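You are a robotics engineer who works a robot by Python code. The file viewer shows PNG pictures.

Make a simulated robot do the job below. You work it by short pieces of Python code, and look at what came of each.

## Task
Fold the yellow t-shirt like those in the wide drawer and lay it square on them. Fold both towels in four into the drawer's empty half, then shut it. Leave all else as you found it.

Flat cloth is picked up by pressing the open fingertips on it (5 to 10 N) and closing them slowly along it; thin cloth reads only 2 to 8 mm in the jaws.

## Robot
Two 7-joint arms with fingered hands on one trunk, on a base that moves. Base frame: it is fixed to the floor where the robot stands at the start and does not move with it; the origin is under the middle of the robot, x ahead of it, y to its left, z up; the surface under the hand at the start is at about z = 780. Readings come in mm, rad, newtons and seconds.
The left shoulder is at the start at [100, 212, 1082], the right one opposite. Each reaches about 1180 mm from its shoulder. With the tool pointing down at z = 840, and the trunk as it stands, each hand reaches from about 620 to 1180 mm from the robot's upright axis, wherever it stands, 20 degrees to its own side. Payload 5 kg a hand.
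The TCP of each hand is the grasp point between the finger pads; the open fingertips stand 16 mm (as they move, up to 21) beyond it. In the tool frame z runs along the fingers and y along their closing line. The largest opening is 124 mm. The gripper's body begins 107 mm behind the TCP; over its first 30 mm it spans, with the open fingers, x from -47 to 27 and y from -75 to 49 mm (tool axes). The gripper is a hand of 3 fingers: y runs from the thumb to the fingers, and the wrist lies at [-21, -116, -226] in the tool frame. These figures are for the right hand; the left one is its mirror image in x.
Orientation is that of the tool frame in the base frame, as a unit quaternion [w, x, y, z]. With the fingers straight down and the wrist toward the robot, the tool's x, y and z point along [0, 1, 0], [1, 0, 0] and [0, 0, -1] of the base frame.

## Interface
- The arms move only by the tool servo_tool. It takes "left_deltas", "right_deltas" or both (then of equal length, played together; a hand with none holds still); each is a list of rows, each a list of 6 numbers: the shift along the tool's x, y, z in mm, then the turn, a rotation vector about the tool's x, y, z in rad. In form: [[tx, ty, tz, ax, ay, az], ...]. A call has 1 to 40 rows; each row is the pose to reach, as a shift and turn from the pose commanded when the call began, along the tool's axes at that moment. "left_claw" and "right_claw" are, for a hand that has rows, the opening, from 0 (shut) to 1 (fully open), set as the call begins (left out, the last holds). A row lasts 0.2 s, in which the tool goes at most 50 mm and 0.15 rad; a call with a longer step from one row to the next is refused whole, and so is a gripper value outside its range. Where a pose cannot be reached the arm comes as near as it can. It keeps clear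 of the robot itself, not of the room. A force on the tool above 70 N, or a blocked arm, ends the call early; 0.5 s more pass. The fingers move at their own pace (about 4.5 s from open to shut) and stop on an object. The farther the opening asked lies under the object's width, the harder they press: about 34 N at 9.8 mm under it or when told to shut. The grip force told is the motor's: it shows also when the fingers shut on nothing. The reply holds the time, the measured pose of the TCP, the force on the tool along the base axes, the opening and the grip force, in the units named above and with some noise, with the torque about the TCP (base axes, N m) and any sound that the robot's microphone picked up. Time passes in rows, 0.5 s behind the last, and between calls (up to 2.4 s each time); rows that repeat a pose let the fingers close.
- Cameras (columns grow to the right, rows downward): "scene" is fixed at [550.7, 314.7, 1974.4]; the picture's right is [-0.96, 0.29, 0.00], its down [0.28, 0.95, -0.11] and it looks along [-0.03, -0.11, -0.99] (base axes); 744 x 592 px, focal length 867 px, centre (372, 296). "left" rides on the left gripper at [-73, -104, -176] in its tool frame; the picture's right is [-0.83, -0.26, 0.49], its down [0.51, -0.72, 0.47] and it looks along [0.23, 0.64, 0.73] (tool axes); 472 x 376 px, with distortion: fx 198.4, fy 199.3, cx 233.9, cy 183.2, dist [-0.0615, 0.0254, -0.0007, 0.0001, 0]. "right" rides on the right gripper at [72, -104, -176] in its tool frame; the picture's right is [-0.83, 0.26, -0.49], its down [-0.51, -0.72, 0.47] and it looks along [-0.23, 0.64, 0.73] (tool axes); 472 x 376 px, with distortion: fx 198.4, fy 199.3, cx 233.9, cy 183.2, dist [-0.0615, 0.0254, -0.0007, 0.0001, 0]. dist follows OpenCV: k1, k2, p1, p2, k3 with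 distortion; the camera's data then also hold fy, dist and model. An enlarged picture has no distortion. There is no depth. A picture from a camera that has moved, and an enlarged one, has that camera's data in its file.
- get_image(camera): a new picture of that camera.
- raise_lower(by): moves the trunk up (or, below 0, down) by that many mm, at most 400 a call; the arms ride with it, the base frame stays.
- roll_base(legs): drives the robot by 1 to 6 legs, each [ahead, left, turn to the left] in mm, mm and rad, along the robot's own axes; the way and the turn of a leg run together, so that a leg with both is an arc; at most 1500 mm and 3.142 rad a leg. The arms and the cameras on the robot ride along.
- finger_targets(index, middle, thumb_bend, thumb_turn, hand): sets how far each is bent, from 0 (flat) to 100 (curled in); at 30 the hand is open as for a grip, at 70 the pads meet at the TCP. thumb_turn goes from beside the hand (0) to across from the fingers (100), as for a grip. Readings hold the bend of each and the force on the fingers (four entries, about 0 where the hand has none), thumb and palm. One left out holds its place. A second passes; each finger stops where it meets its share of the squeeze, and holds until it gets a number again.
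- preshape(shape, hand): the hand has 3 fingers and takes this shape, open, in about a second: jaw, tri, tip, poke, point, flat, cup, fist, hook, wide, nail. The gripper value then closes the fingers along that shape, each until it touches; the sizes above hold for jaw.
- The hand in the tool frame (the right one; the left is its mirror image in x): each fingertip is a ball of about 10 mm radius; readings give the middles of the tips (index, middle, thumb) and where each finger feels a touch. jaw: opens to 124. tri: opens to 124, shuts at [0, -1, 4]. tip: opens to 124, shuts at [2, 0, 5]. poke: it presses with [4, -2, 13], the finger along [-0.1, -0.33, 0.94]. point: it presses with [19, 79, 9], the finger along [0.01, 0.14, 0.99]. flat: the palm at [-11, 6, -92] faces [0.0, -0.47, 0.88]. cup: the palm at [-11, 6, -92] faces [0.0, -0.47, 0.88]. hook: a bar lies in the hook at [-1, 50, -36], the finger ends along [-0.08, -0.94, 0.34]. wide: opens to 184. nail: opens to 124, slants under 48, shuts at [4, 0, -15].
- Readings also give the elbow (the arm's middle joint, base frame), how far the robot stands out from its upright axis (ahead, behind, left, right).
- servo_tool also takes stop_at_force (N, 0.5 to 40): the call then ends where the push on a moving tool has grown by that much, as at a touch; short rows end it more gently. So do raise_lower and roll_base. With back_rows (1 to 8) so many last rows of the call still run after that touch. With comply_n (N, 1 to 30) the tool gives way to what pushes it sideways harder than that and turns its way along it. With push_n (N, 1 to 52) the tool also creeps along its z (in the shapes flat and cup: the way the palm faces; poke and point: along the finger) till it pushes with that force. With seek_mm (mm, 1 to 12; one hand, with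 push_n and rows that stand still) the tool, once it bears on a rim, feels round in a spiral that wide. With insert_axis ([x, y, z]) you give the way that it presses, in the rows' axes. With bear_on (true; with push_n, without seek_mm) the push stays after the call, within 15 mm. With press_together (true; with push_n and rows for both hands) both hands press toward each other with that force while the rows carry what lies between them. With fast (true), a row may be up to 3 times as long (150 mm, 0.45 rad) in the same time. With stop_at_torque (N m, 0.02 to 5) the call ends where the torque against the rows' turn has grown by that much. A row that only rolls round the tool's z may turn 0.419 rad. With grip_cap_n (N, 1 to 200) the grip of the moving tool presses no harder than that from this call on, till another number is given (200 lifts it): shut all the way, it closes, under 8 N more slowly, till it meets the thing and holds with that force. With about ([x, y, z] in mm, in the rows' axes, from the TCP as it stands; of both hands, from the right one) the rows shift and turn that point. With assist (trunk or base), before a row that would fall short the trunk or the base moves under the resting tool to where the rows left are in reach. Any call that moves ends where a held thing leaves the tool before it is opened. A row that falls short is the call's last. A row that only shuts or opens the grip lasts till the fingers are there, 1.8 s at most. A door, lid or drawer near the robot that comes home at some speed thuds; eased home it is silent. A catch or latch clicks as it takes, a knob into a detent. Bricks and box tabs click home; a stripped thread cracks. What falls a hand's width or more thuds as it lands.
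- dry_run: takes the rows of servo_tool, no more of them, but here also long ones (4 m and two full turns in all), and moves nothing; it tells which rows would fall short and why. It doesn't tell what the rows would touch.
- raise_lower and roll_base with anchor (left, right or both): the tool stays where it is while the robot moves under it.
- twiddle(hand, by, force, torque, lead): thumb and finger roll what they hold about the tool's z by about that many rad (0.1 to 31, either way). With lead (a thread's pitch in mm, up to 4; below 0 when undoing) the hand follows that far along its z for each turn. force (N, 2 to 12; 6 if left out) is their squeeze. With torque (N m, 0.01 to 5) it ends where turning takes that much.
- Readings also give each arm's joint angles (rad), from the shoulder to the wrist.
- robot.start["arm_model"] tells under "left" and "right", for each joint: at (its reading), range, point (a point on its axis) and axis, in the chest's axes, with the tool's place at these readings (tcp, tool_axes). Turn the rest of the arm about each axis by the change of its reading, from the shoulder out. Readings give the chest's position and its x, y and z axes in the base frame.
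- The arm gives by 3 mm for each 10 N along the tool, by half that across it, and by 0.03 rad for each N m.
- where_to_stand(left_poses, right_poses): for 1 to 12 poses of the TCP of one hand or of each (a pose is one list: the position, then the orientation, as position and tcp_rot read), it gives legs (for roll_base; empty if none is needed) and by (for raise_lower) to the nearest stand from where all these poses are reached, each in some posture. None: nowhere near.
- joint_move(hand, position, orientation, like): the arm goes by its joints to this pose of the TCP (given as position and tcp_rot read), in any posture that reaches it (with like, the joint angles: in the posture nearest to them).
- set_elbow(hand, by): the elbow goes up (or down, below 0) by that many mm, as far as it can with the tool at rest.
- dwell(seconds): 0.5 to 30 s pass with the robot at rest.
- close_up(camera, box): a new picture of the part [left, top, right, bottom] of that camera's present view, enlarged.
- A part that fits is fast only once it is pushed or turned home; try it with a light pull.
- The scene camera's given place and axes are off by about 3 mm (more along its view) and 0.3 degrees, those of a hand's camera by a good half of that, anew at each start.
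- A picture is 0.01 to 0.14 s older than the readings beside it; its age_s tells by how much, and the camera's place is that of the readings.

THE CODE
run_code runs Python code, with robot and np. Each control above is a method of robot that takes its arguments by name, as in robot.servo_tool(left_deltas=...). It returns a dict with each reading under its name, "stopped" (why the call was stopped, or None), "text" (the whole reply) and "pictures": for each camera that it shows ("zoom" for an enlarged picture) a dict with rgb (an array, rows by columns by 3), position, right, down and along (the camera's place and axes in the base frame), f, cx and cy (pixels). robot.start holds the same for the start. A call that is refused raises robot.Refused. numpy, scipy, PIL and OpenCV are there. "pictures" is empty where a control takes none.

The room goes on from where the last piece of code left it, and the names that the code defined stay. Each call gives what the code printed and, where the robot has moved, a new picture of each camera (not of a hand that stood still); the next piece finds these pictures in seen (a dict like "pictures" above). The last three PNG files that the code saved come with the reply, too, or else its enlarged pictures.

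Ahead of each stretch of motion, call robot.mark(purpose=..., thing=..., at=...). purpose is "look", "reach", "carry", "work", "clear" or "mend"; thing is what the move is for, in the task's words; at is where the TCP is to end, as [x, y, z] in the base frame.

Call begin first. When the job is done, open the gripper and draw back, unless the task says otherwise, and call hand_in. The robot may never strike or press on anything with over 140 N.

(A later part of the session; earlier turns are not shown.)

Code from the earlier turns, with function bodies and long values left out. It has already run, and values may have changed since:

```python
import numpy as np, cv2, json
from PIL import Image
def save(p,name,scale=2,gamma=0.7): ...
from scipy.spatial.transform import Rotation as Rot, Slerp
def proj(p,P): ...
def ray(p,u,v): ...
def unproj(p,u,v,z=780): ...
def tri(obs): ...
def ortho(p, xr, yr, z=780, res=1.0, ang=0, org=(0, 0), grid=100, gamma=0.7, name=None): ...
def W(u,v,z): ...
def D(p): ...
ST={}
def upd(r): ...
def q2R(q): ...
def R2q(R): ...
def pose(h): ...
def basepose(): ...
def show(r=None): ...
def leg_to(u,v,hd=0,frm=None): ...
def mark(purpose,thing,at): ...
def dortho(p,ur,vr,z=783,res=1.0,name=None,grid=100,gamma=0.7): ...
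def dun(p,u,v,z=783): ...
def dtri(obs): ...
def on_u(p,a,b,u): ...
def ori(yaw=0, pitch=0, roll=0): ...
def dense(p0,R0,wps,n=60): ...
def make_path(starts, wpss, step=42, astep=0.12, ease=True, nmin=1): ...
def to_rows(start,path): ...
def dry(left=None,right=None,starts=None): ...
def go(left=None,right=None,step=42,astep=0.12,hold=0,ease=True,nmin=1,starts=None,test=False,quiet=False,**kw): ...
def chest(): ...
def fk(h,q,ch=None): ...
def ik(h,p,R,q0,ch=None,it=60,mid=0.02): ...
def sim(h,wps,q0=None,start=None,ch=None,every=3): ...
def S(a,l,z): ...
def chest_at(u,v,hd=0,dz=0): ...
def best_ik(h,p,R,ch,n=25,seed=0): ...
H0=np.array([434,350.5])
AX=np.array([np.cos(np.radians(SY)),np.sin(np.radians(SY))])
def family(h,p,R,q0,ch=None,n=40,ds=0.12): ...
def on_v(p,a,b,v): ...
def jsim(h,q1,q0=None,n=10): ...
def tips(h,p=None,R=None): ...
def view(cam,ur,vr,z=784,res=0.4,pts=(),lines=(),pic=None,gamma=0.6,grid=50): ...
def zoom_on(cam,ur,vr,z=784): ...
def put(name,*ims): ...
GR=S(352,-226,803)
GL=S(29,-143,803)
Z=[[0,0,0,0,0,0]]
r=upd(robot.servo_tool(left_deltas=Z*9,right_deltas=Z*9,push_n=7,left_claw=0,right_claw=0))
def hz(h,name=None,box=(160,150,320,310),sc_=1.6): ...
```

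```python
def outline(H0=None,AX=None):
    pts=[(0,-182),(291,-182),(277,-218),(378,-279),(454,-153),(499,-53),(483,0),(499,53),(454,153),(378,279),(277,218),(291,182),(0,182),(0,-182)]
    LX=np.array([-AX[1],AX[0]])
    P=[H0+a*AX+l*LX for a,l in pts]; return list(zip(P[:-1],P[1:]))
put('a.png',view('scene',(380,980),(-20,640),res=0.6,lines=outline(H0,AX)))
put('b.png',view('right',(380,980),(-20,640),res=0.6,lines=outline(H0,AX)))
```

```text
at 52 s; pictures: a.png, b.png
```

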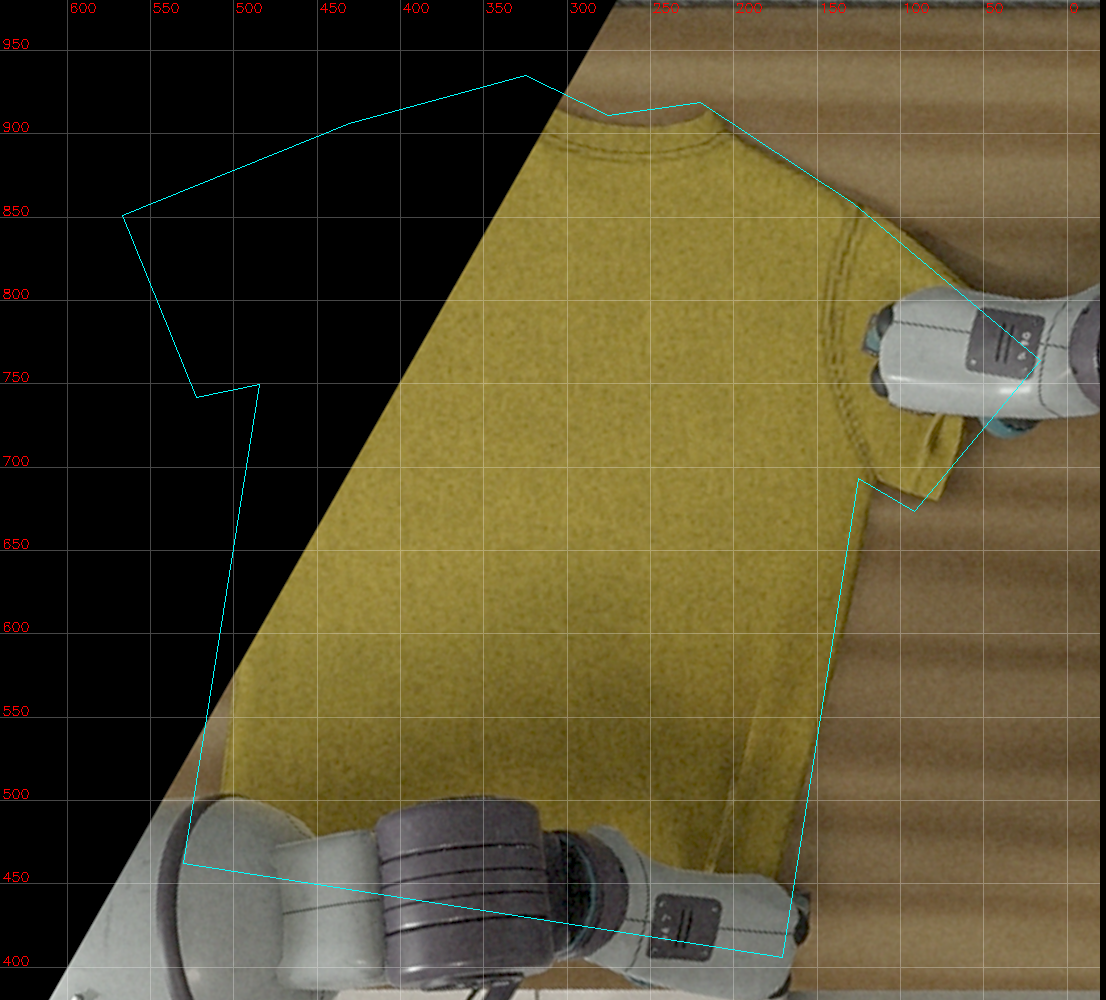

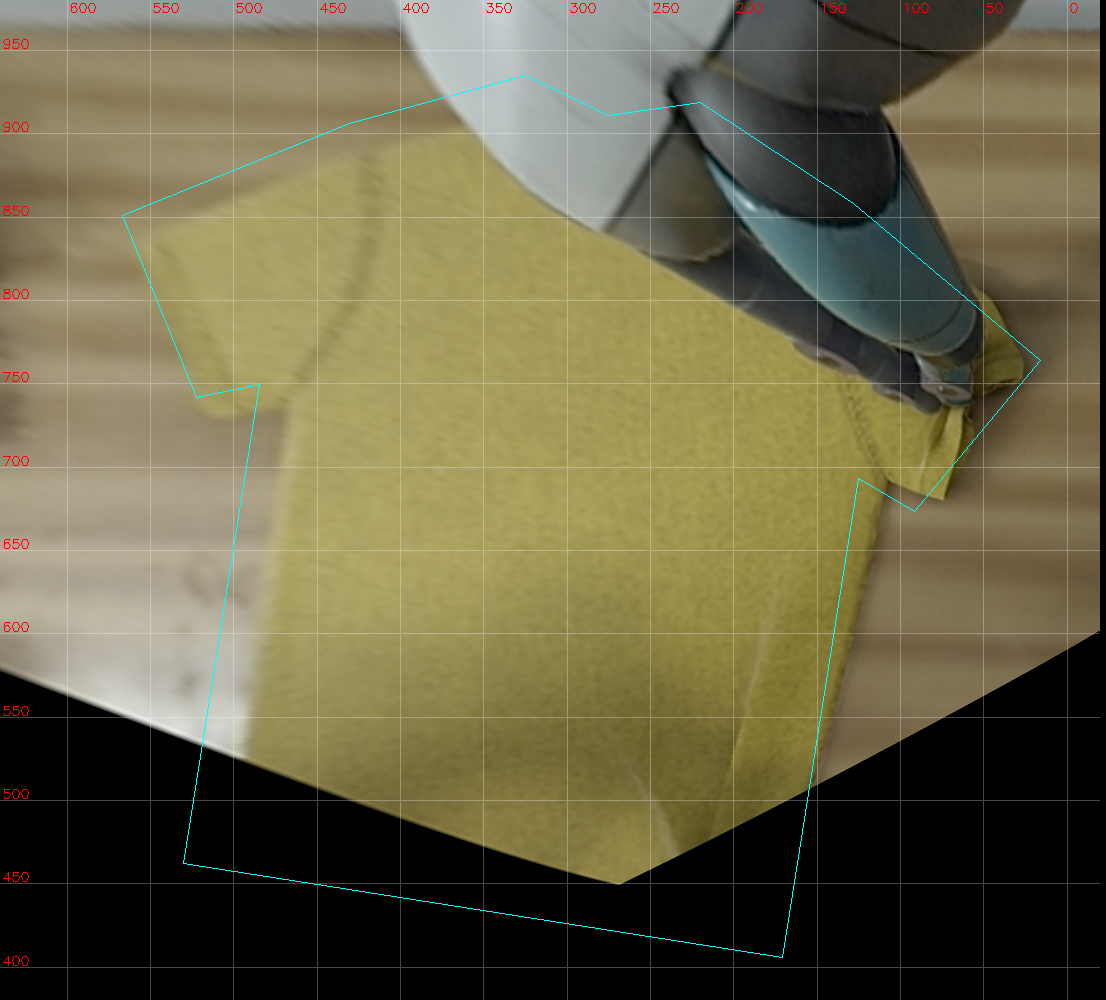

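```python
mark('mend','yellow t-shirt hem corner',S(35,-180,800))
rows=[[0,20*min(1,(i+1)/7),0,0,0,0] for i in range(8)]
r=upd(robot.servo_tool(left_deltas=rows,left_claw=40/124,push_n=5)); show(r)
a1=hz('left')
H0=np.array([431,333.]); SY=-8.0; AX=np.array([np.cos(np.radians(SY)),np.sin(np.radians(SY))]); LX=np.array([-AX[1],AX[0]])
p,R=pose('left')
wl=[(p+[0,0,18],ori(-95,2)),(S(36,-165,835),ori(SY-10,0))]
sim('left',wl); go(left=wl,test=True)
put('a.png',a1)
```

```text
stopped: None | sound: []
left p [436.8 184.9 796.4] z [-0.   -0.04 -1.  ] y [-0.16 -0.99  0.04] F [-0.6 -0.7  4.1] open 24.4 grip 1.9 elb [369. 724. 921.] q [ 1.81  0.42 -1.26  1.91  1.5  -1.16 -0.36]
right p [746.1  72.3 794.7] z [ 0.01  0.03 -1.  ] y [0.26 0.97 0.03] F [ 0.9 -0.   7.7] open 0.0 grip 34.0 elb [ 308. -169.  991.] q [ 1.92  0.76 -1.19  1.15  1.88 -1.26 -1.03]
base [-1.51999e+02  3.47298e+02 -3.00000e-03] chest [ -68.  348. 1096.] trunk [-272.0, 292.0] t 54.5
0 [437. 185. 813.] q [ 1.83  0.42 -1.25  1.93  1.47 -1.17 -0.26] err 0 0.00 elb [371. 725. 929.] wr [ 470.  306. 1035.]
3 [437. 184. 825.] q [ 1.84  0.44 -1.26  2.04  1.2  -1.19  0.21] err 0 0.00 elb [370. 732. 935.] wr [ 428.  307. 1047.]
6 [439. 179. 832.] q [ 1.85  0.4  -1.27  2.11  0.96 -1.33  0.66] err 0 0.00 elb [376. 717. 935.] wr [ 389.  290. 1055.]
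9 [441. 172. 834.] q [ 1.86  0.33 -1.3   2.13  0.79 -1.55  1.04] err 0 0.00 elb [388. 682. 938.] wr [ 357.  257. 1059.]
12 [444. 165. 835.] q [ 1.89  0.25 -1.34  2.11  0.72 -1.74  1.33] err 0 0.00 elb [399. 644. 945.] wr [ 340.  221. 1060.]
13 rows: every row is in reach
left fingertips at the last pose, as now bent (base frame): [[419.0, 250.0, 829.0], [417.0, 273.0, 829.0], [381.0, 261.0, 831.0]]
at 55 s; pictures: scene, left, a.png
```

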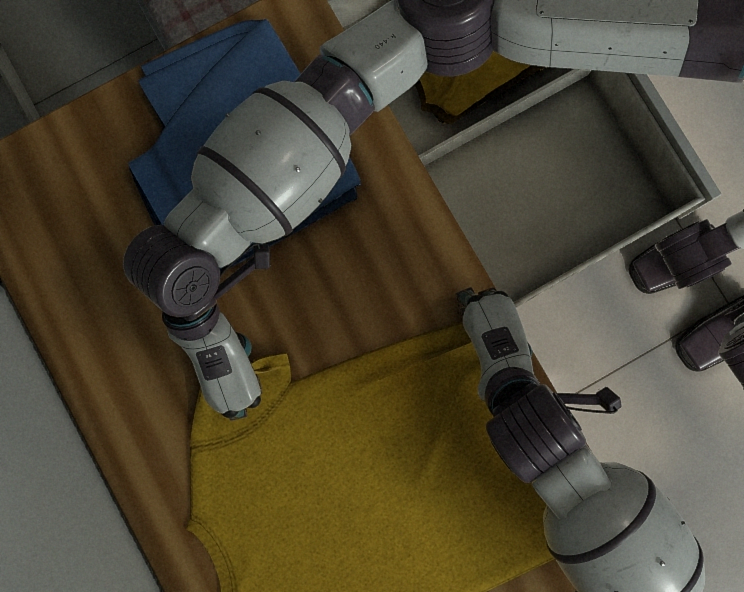

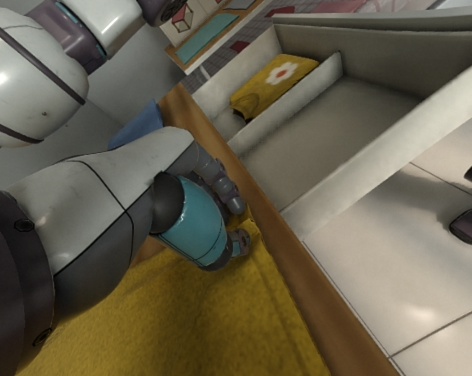

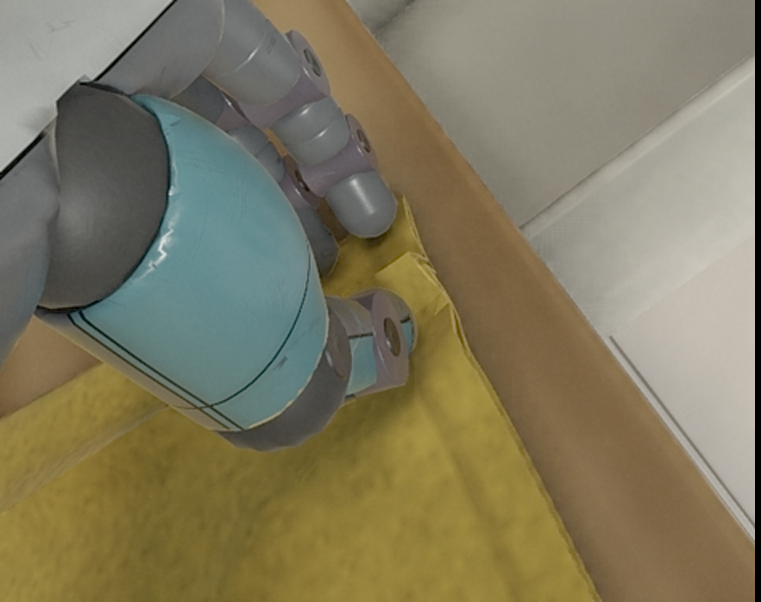

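```python
p,R=pose('left')
wl=[(p+[0,0,18],ori(-97,2)),(S(36,-168,830),ori(SY-10,2.3))]
r=go(left=wl,left_claw=30/124,astep=0.14)
put('a.png',view('left',(360,580),(70,290),pts=tips('left')),hz('left'))
put('b.png',view('scene',(380,980),(-20,640),res=0.6,lines=outline(H0,AX)))
```

```text
stopped: None | sound: []
left p [443.9 161.6 828.2] z [ 0.04 -0.01 -1.  ] y [ 0.95 -0.31  0.04] F [-0.1  0.2  0. ] open 29.9 grip 0.0 elb [391. 638. 917.] q [ 1.83  0.24 -1.31  2.12  0.63 -1.76  1.29]
right p [746.1  72.4 794.6] z [ 0.01  0.03 -1.  ] y [0.26 0.97 0.03] F [ 0.3 -0.6  8.3] open 0.0 grip 34.2 elb [ 308. -169.  991.] q [ 1.92  0.76 -1.19  1.16  1.88 -1.26 -1.03]
base [-1.51999e+02  3.47298e+02 -3.00000e-03] chest [ -68.  348. 1095.] trunk [-272.0, 292.0] t 58.0
["left joints allow a turn about the tool's z of: [4.363, -1.571]"]
at 58 s; pictures: scene, left, a.png, b.png
```

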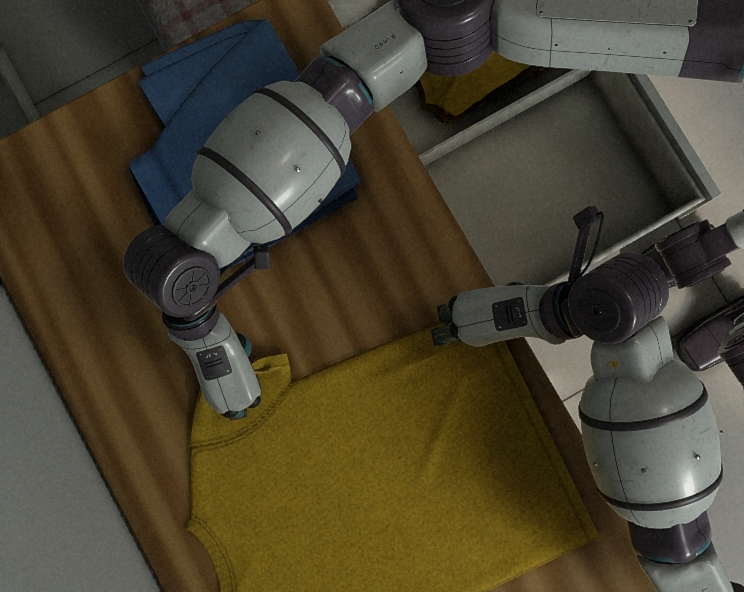

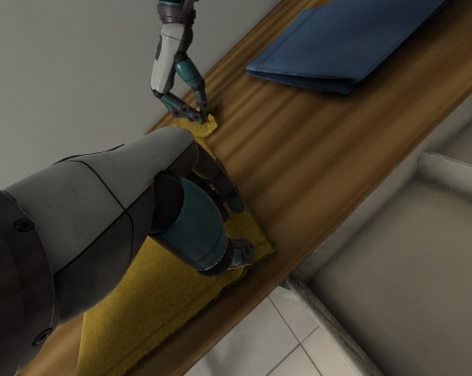

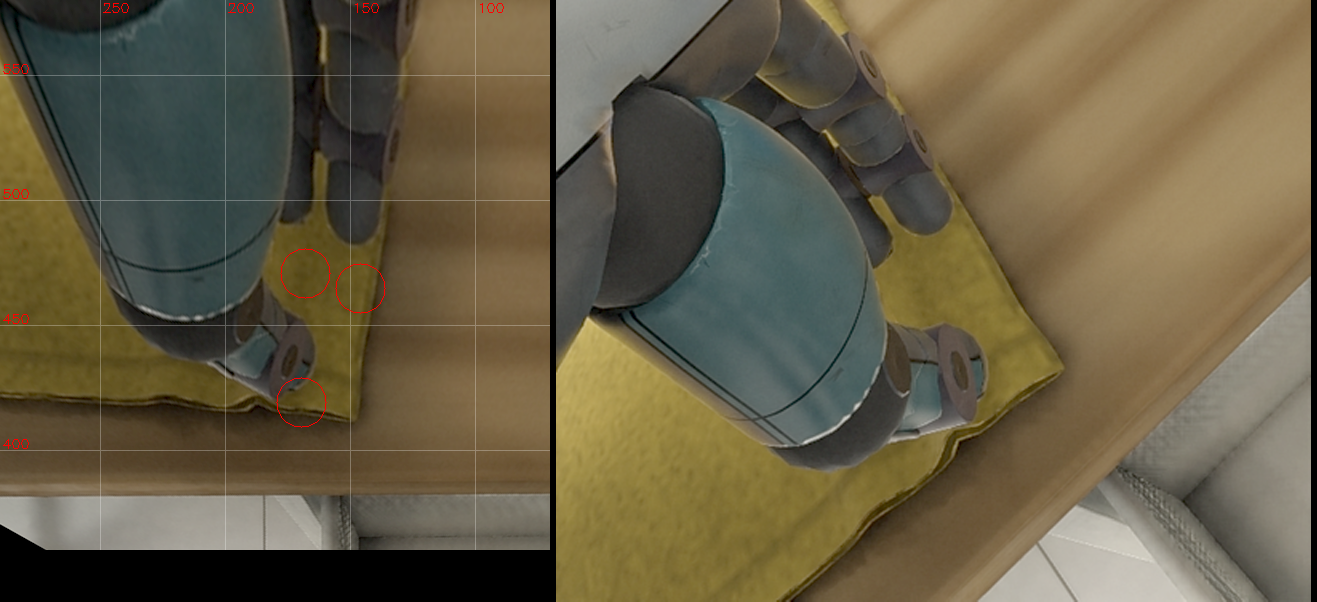

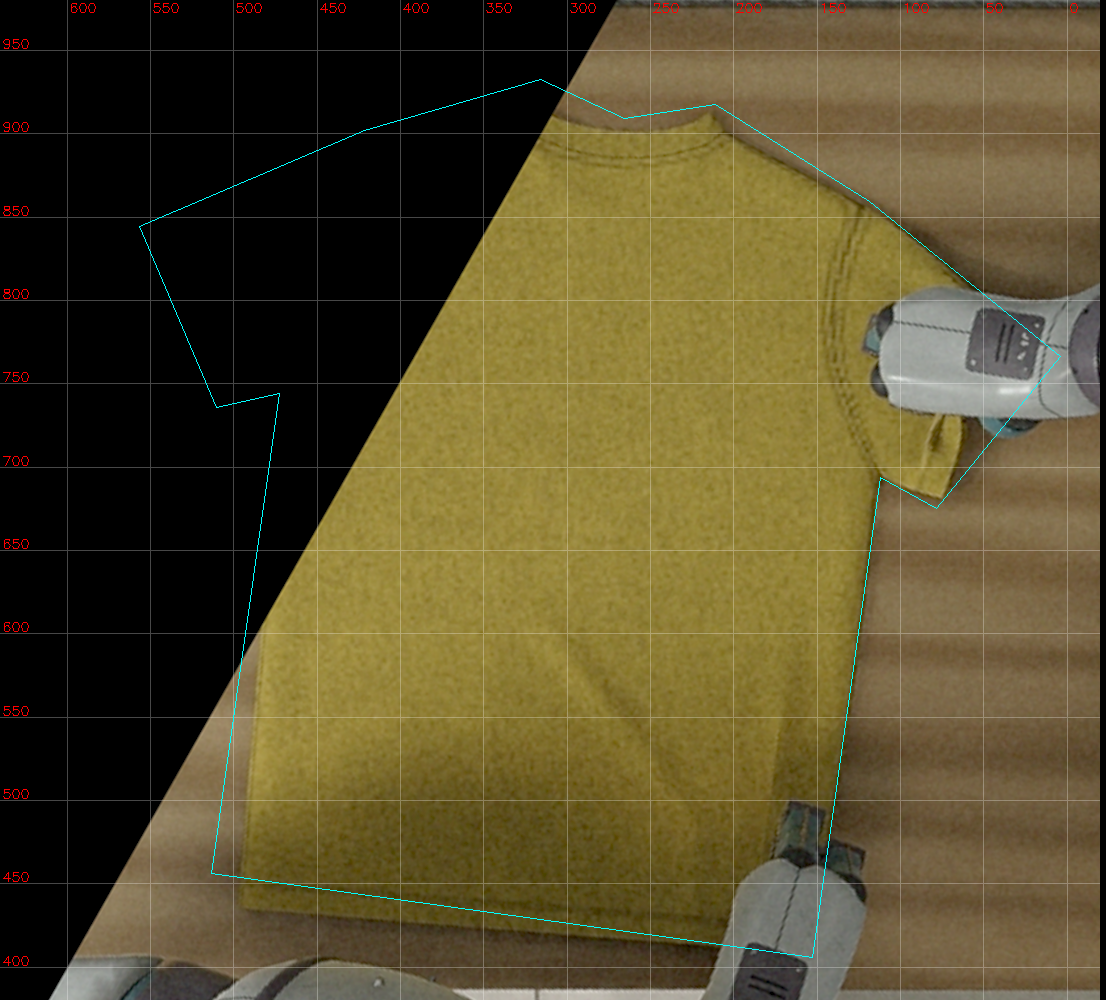

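```python
H0=np.array([423,314.]); SY=-5.5; AX=np.array([np.cos(np.radians(SY)),np.sin(np.radians(SY))]); LX=np.array([-AX[1],AX[0]])
def press(hands,n=7,rows=4):
    return upd(robot.servo_tool(push_n=n,**{h+'_deltas':Z*rows for h in hands}))
def pinch(hands,shift=None,n=7,rows=7,nsh=5,**kw):
    for h in hands:
        sy=(shift or {}).get(h,0)
        kw[h+'_deltas']=[[0,sy*min(1,(i+1)/nsh),0,0,0,0] for i in range(rows)]; kw[h+'_claw']=0
    return upd(robot.servo_tool(push_n=n,**kw))
mark('reach','yellow t-shirt hem corner',(449,163,798))
r=go(left=[((449,163,802),ori(-18,2.3))],step=14,quiet=True)
press(['left']); r=pinch(['left'],{'left':10}); show(r); print(ST['left_fingertips'])
put('a.png',hz('left'))
```

```text
stopped: None | sound: []
left p [457.6 159.5 798.6] z [ 0.03 -0.01 -1.  ] y [ 0.95 -0.31  0.03] F [-0.9  0.   5.7] open 0.0 grip 33.5 elb [384. 643. 900.] q [ 1.79  0.25 -1.33  2.08  0.59 -1.71  1.27]
right p [746.   72.4 794.7] z [ 0.01  0.03 -1.  ] y [0.26 0.97 0.03] F [ 1.  -0.5  7.7] open 0.0 grip 34.4 elb [ 308. -169.  991.] q [ 1.92  0.76 -1.19  1.16  1.88 -1.26 -1.03]
base [-1.51999e+02  3.47298e+02 -3.00000e-03] chest [ -68.  348. 1095.] trunk [-272.0, 292.0] t 62.0
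[[-6.6, 5.9, 5.4], [16.6, 2.6, 4.9], [-0.5, -13.0, 4.8]]
at 63 s; pictures: scene, left, a.png
```

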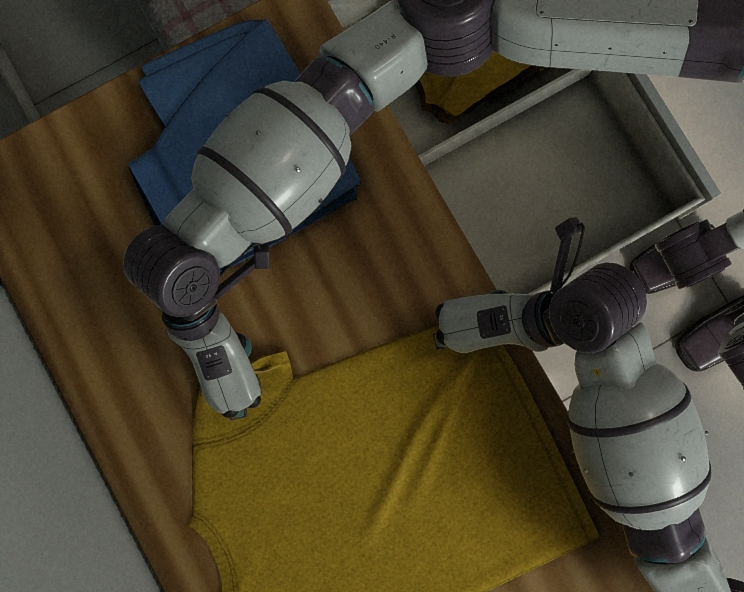

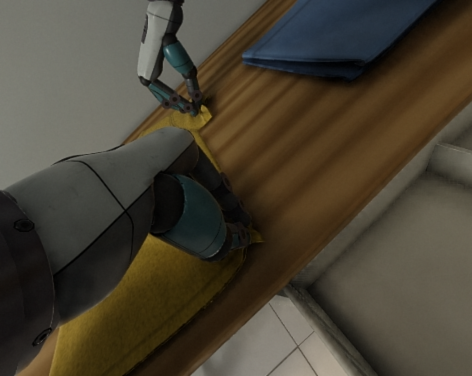

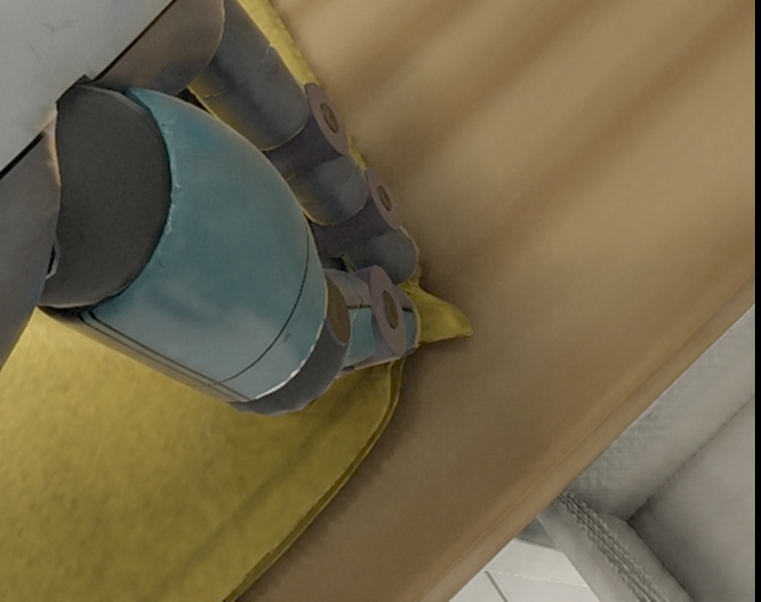

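```python
def rollS(deg): return Rot.from_rotvec(np.radians(deg)*np.r_[AX,0]).as_matrix()
RL0=ori(-18,2.3); RR0=ori(75,2.3)
wl=[(S(46,-148,815),rollS(-8)@RL0),(S(41,-128,838),rollS(-25)@RL0),(S(38,-97,846),rollS(-42)@RL0),(S(38,-64,836),rollS(-56)@RL0),(S(38,-44,820),rollS(-65)@RL0)]
wr=[(S(346,-203,820),RR0),(S(349,-165,862),RR0),(S(351,-100,878),ori(77,-4)),(S(351,-35,856),ori(78,-10)),(S(351,-2,815),ori(78,-14))]
sim('left',wl,every=2); sim('right',wr,every=2); go(left=wl,right=wr,step=22,astep=0.1,test=True)
```

```text
0 [456. 160. 807.] q [ 1.78  0.27 -1.31  2.11  0.59 -1.67  1.29] err 0 0.00 elb [379. 656. 897.] wr [ 347.  233. 1024.]
2 [453. 171. 829.] q [ 1.7   0.38 -1.22  2.19  0.59 -1.5   1.35] err 0 0.00 elb [354. 707. 875.] wr [ 346.  291. 1026.]
4 [452. 190. 841.] q [ 1.59  0.5  -1.13  2.26  0.58 -1.29  1.39] err 0 0.00 elb [313. 761. 845.] wr [ 349.  351. 1009.]
6 [452. 215. 846.] q [ 1.45  0.62 -1.03  2.29  0.58 -1.04  1.42] err 0 0.00 elb [257. 812. 816.] wr [353. 410. 976.]
8 [455. 246. 836.] q [ 1.27  0.72 -0.94  2.28  0.59 -0.72  1.43] err 0 0.00 elb [191. 855. 793.] wr [358. 465. 922.]
10 [457. 267. 820.] q [ 1.15  0.77 -0.9   2.23  0.62 -0.48  1.41] err 0 0.00 elb [146. 874. 779.] wr [361. 497. 870.]
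0 [748.  77. 816.] q [ 1.93  0.75 -1.16  1.15  1.87 -1.29 -1.01] err 0 0.00 elb [ 310. -166.  997.] wr [ 736.  -49. 1037.]
2 [757. 131. 868.] q [ 1.99  0.67 -1.15  1.16  1.81 -1.35 -0.9 ] err 0 0.00 elb [ 337. -136. 1016.] wr [ 748.   11. 1092.]
4 [765. 207. 874.] q [ 2.05  0.53 -1.19  1.11  1.7  -1.4  -0.81] err 0 0.00 elb [ 375.  -76. 1030.] wr [ 766.  114. 1111.]
6 [771. 270. 830.] q [ 2.04  0.4  -1.24  1.04  1.6  -1.41 -0.76] err 0 0.00 elb [ 398.  -16. 1021.] wr [ 779.  204. 1076.]
7 [772. 278. 815.] q [ 2.03  0.37 -1.25  1.02  1.57 -1.41 -0.76] err 0 0.00 elb [ 401.   -5. 1014.] wr [ 781.  217. 1062.]
15 rows: every row is in reach
left fingertips at the last pose, as now bent (base frame): [[391.0, 354.0, 824.0], [388.0, 366.0, 803.0], [374.0, 358.0, 814.0]]
right fingertips at the last pose, as now bent (base frame): [[682.0, 448.0, 806.0], [705.0, 449.0, 807.0], [691.0, 436.0, 810.0]]
at 63 s; pictures: scene
```

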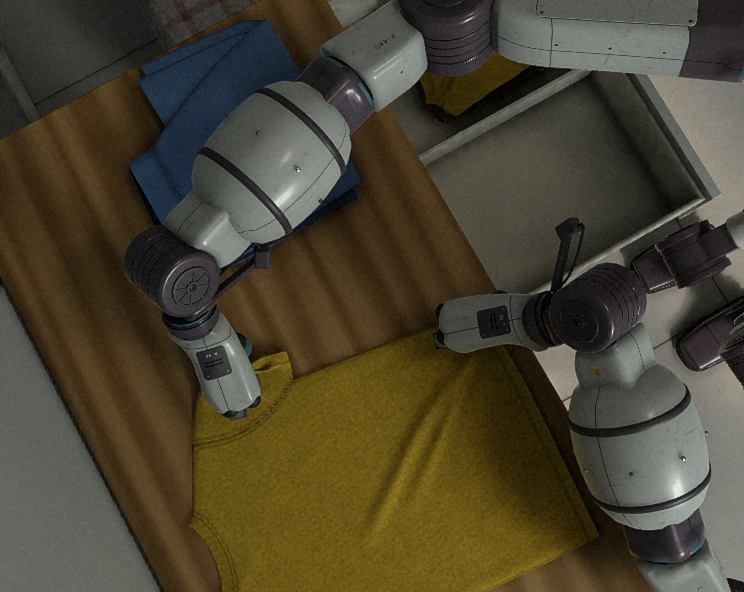

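```python
mark('work','yellow t-shirt right side fold',S(351,-2,815))
wl=[(S(46,-148,815),rollS(-8)@RL0),(S(41,-128,838),rollS(-24)@RL0),(S(38,-97,845),rollS(-40)@RL0),(S(38,-62,835),rollS(-54)@RL0)]
wr=[(S(346,-203,820),RR0),(S(349,-165,862),RR0),(S(351,-100,876),ori(77,-4)),(S(351,-32,852),ori(78,-10))]
r=go(left=wl,right=wr,step=20,astep=0.09)
fl=[(S(-20,-97,0),S(520,-97,0)),(S(-20,97,0),S(520,97,0))]
put('a.png',view('scene',(380,980),(-20,640),res=0.6,lines=fl))
put('b.png',hz('left',box=(120,100,400,330)),hz('right',box=(60,100,340,330)))
```

```text
stopped: None | sound: []
left p [455.8 249.1 831.2] z [-0.04 -0.81 -0.58] y [ 0.96 -0.19  0.2 ] F [ 0.3 -0.2  0.6] open 0.0 grip 33.9 elb [195. 858. 799.] q [ 1.29  0.73 -0.96  2.28  0.59 -0.74  1.42]
right p [770.2 249.8 848.7] z [-0.04 -0.16 -0.99] y [ 0.21  0.96 -0.17] F [-0.6  0.2  0. ] open 0.0 grip 34.1 elb [ 392.  -44. 1041.] q [ 2.09  0.46 -1.32  1.07  1.72 -1.36 -0.78]
base [-1.51999e+02  3.47298e+02 -3.00000e-03] chest [ -67.  348. 1095.] trunk [-272.0, 292.0] t 66.3
["left joints allow a turn about the tool's z of: [6.283, -1.92]", "right joints allow a turn about the tool's z of: [3.491, -0.873]"]
at 66 s; pictures: scene, right, left, a.png, b.png
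```

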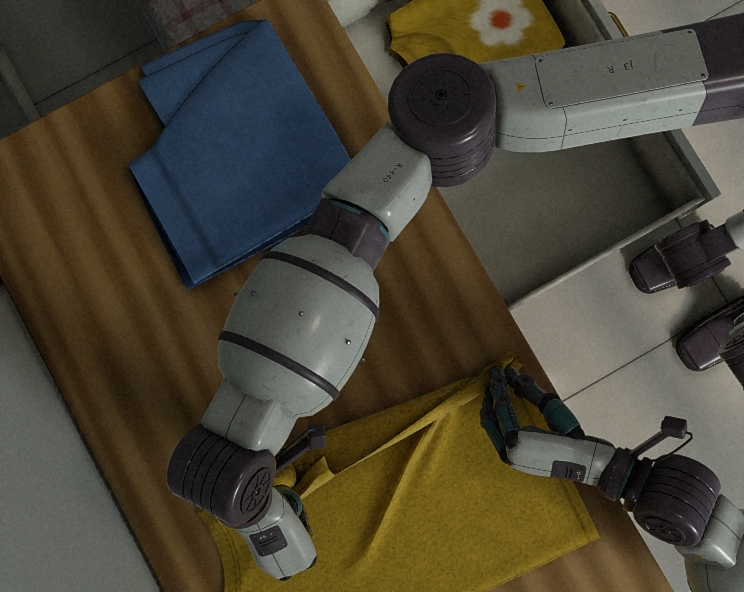

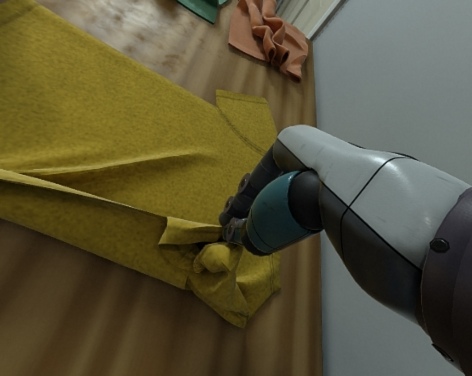

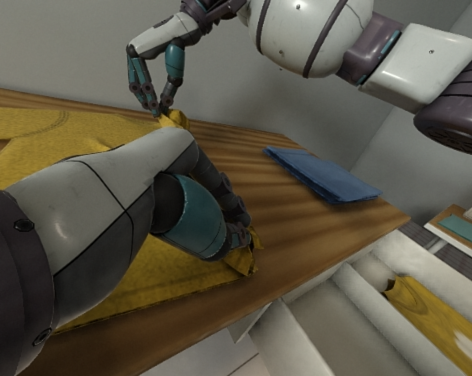

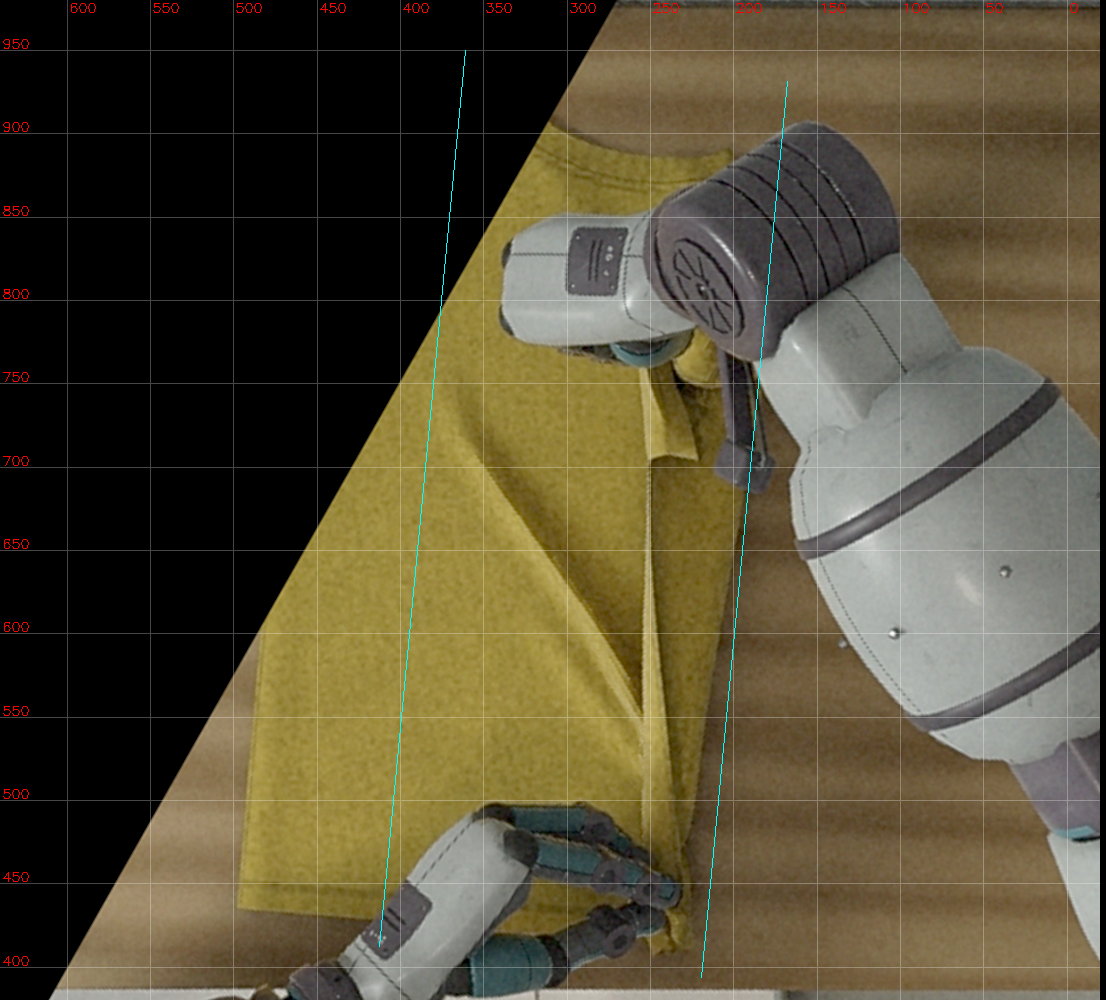

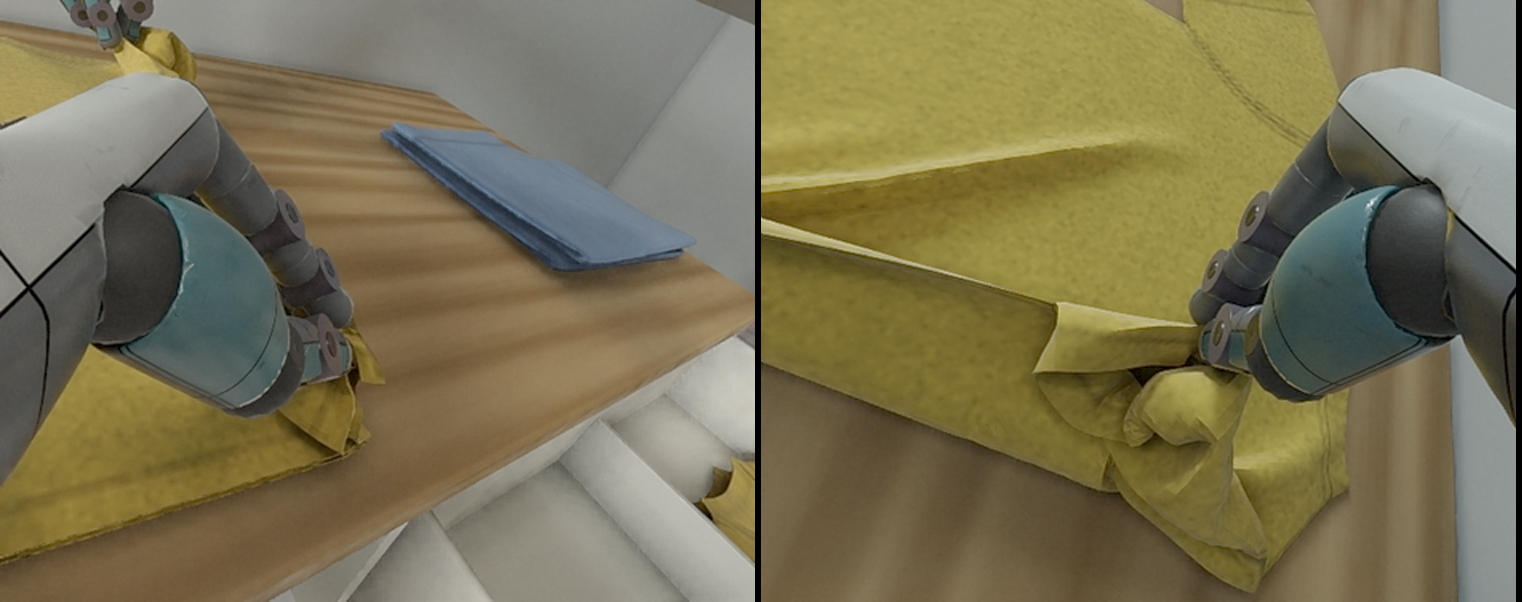

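```python
put('a.png',view('right',(560,980),(100,560),res=0.45,lines=fl))
z=robot.close_up(camera='right',box=[140,190,320,340])['pictures']['zoom']; save(z,'b.png',2.5,0.6)
z=robot.close_up(camera='left',box=[100,80,230,170])['pictures']['zoom']; save(z,'c.png',2.5,0.6)
```

```text
at 66 s; pictures: a.png, b.png, c.png
```

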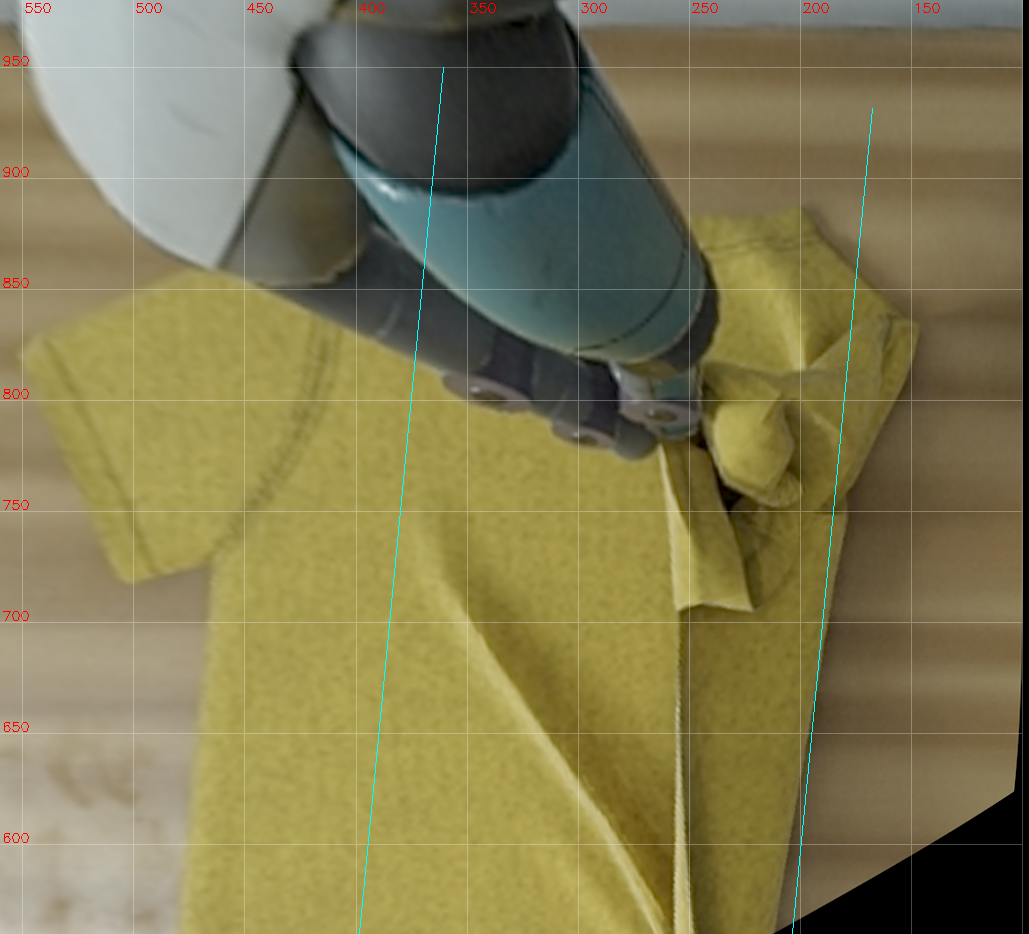

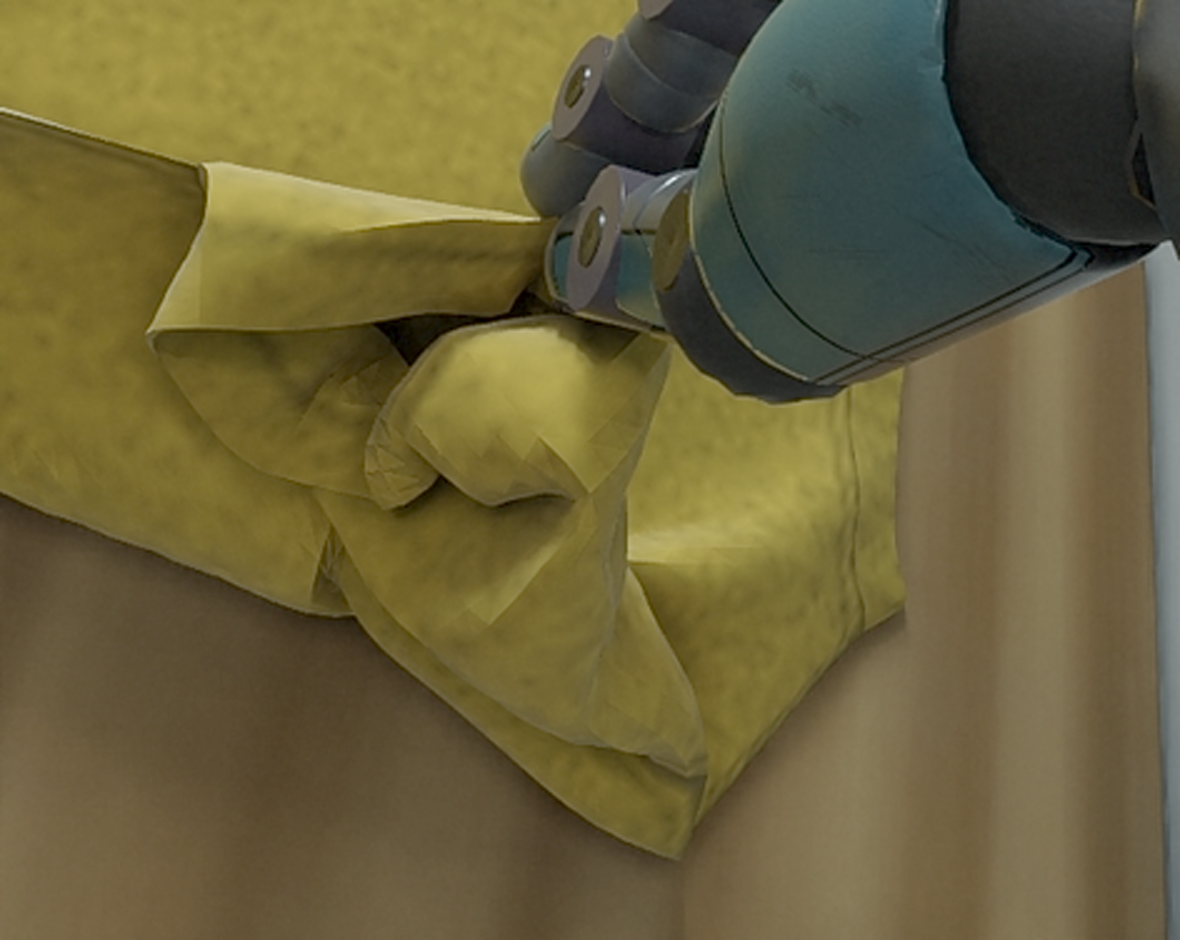

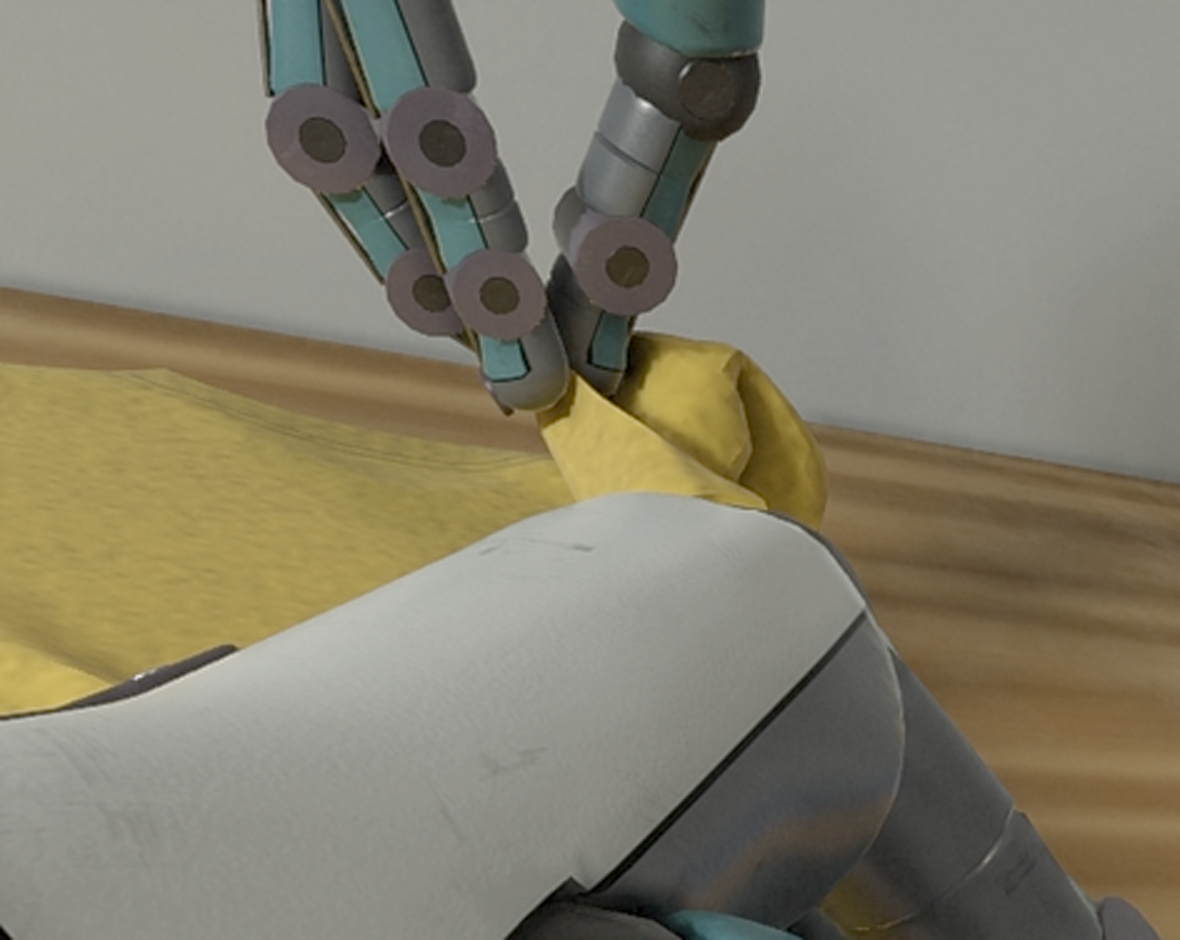

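```python
wl=[(S(41,-46,817),rollS(-61)@RL0)]
wr=[(S(358,8,815),ori(78,-16))]
r=go(left=wl,right=wr,step=16,astep=0.09)
put('a.png',view('scene',(380,980),(100,560),res=0.6,lines=fl),view('right',(380,980),(100,560),res=0.6,lines=fl))
put('b.png',hz('left',box=(120,100,400,330)),hz('right',box=(60,100,340,330)))
```

```text
stopped: None | sound: []
left p [459.6 264.5 818.4] z [-0.05 -0.88 -0.48] y [ 0.96 -0.16  0.21] F [0.6 0.2 0.7] open 0.0 grip 34.0 elb [161. 874. 789.] q [ 1.2   0.78 -0.93  2.24  0.61 -0.55  1.42]
right p [780.1 287.3 814.7] z [-0.05 -0.27 -0.96] y [ 0.2   0.94 -0.27] F [-0.8  0.1  0.3] open 0.0 grip 34.2 elb [ 409.    8. 1038.] q [ 2.09  0.34 -1.37  0.98  1.64 -1.37 -0.76]
base [-1.51999e+02  3.47298e+02 -3.00000e-03] chest [ -67.  348. 1095.] trunk [-272.0, 292.0] t 68.4
["left joints allow a turn about the tool's z of: [6.283, -2.094]", "right joints allow a turn about the tool's z of: [3.142, -0.524]"]
at 68 s; pictures: scene, right, left, a.png, b.png
```

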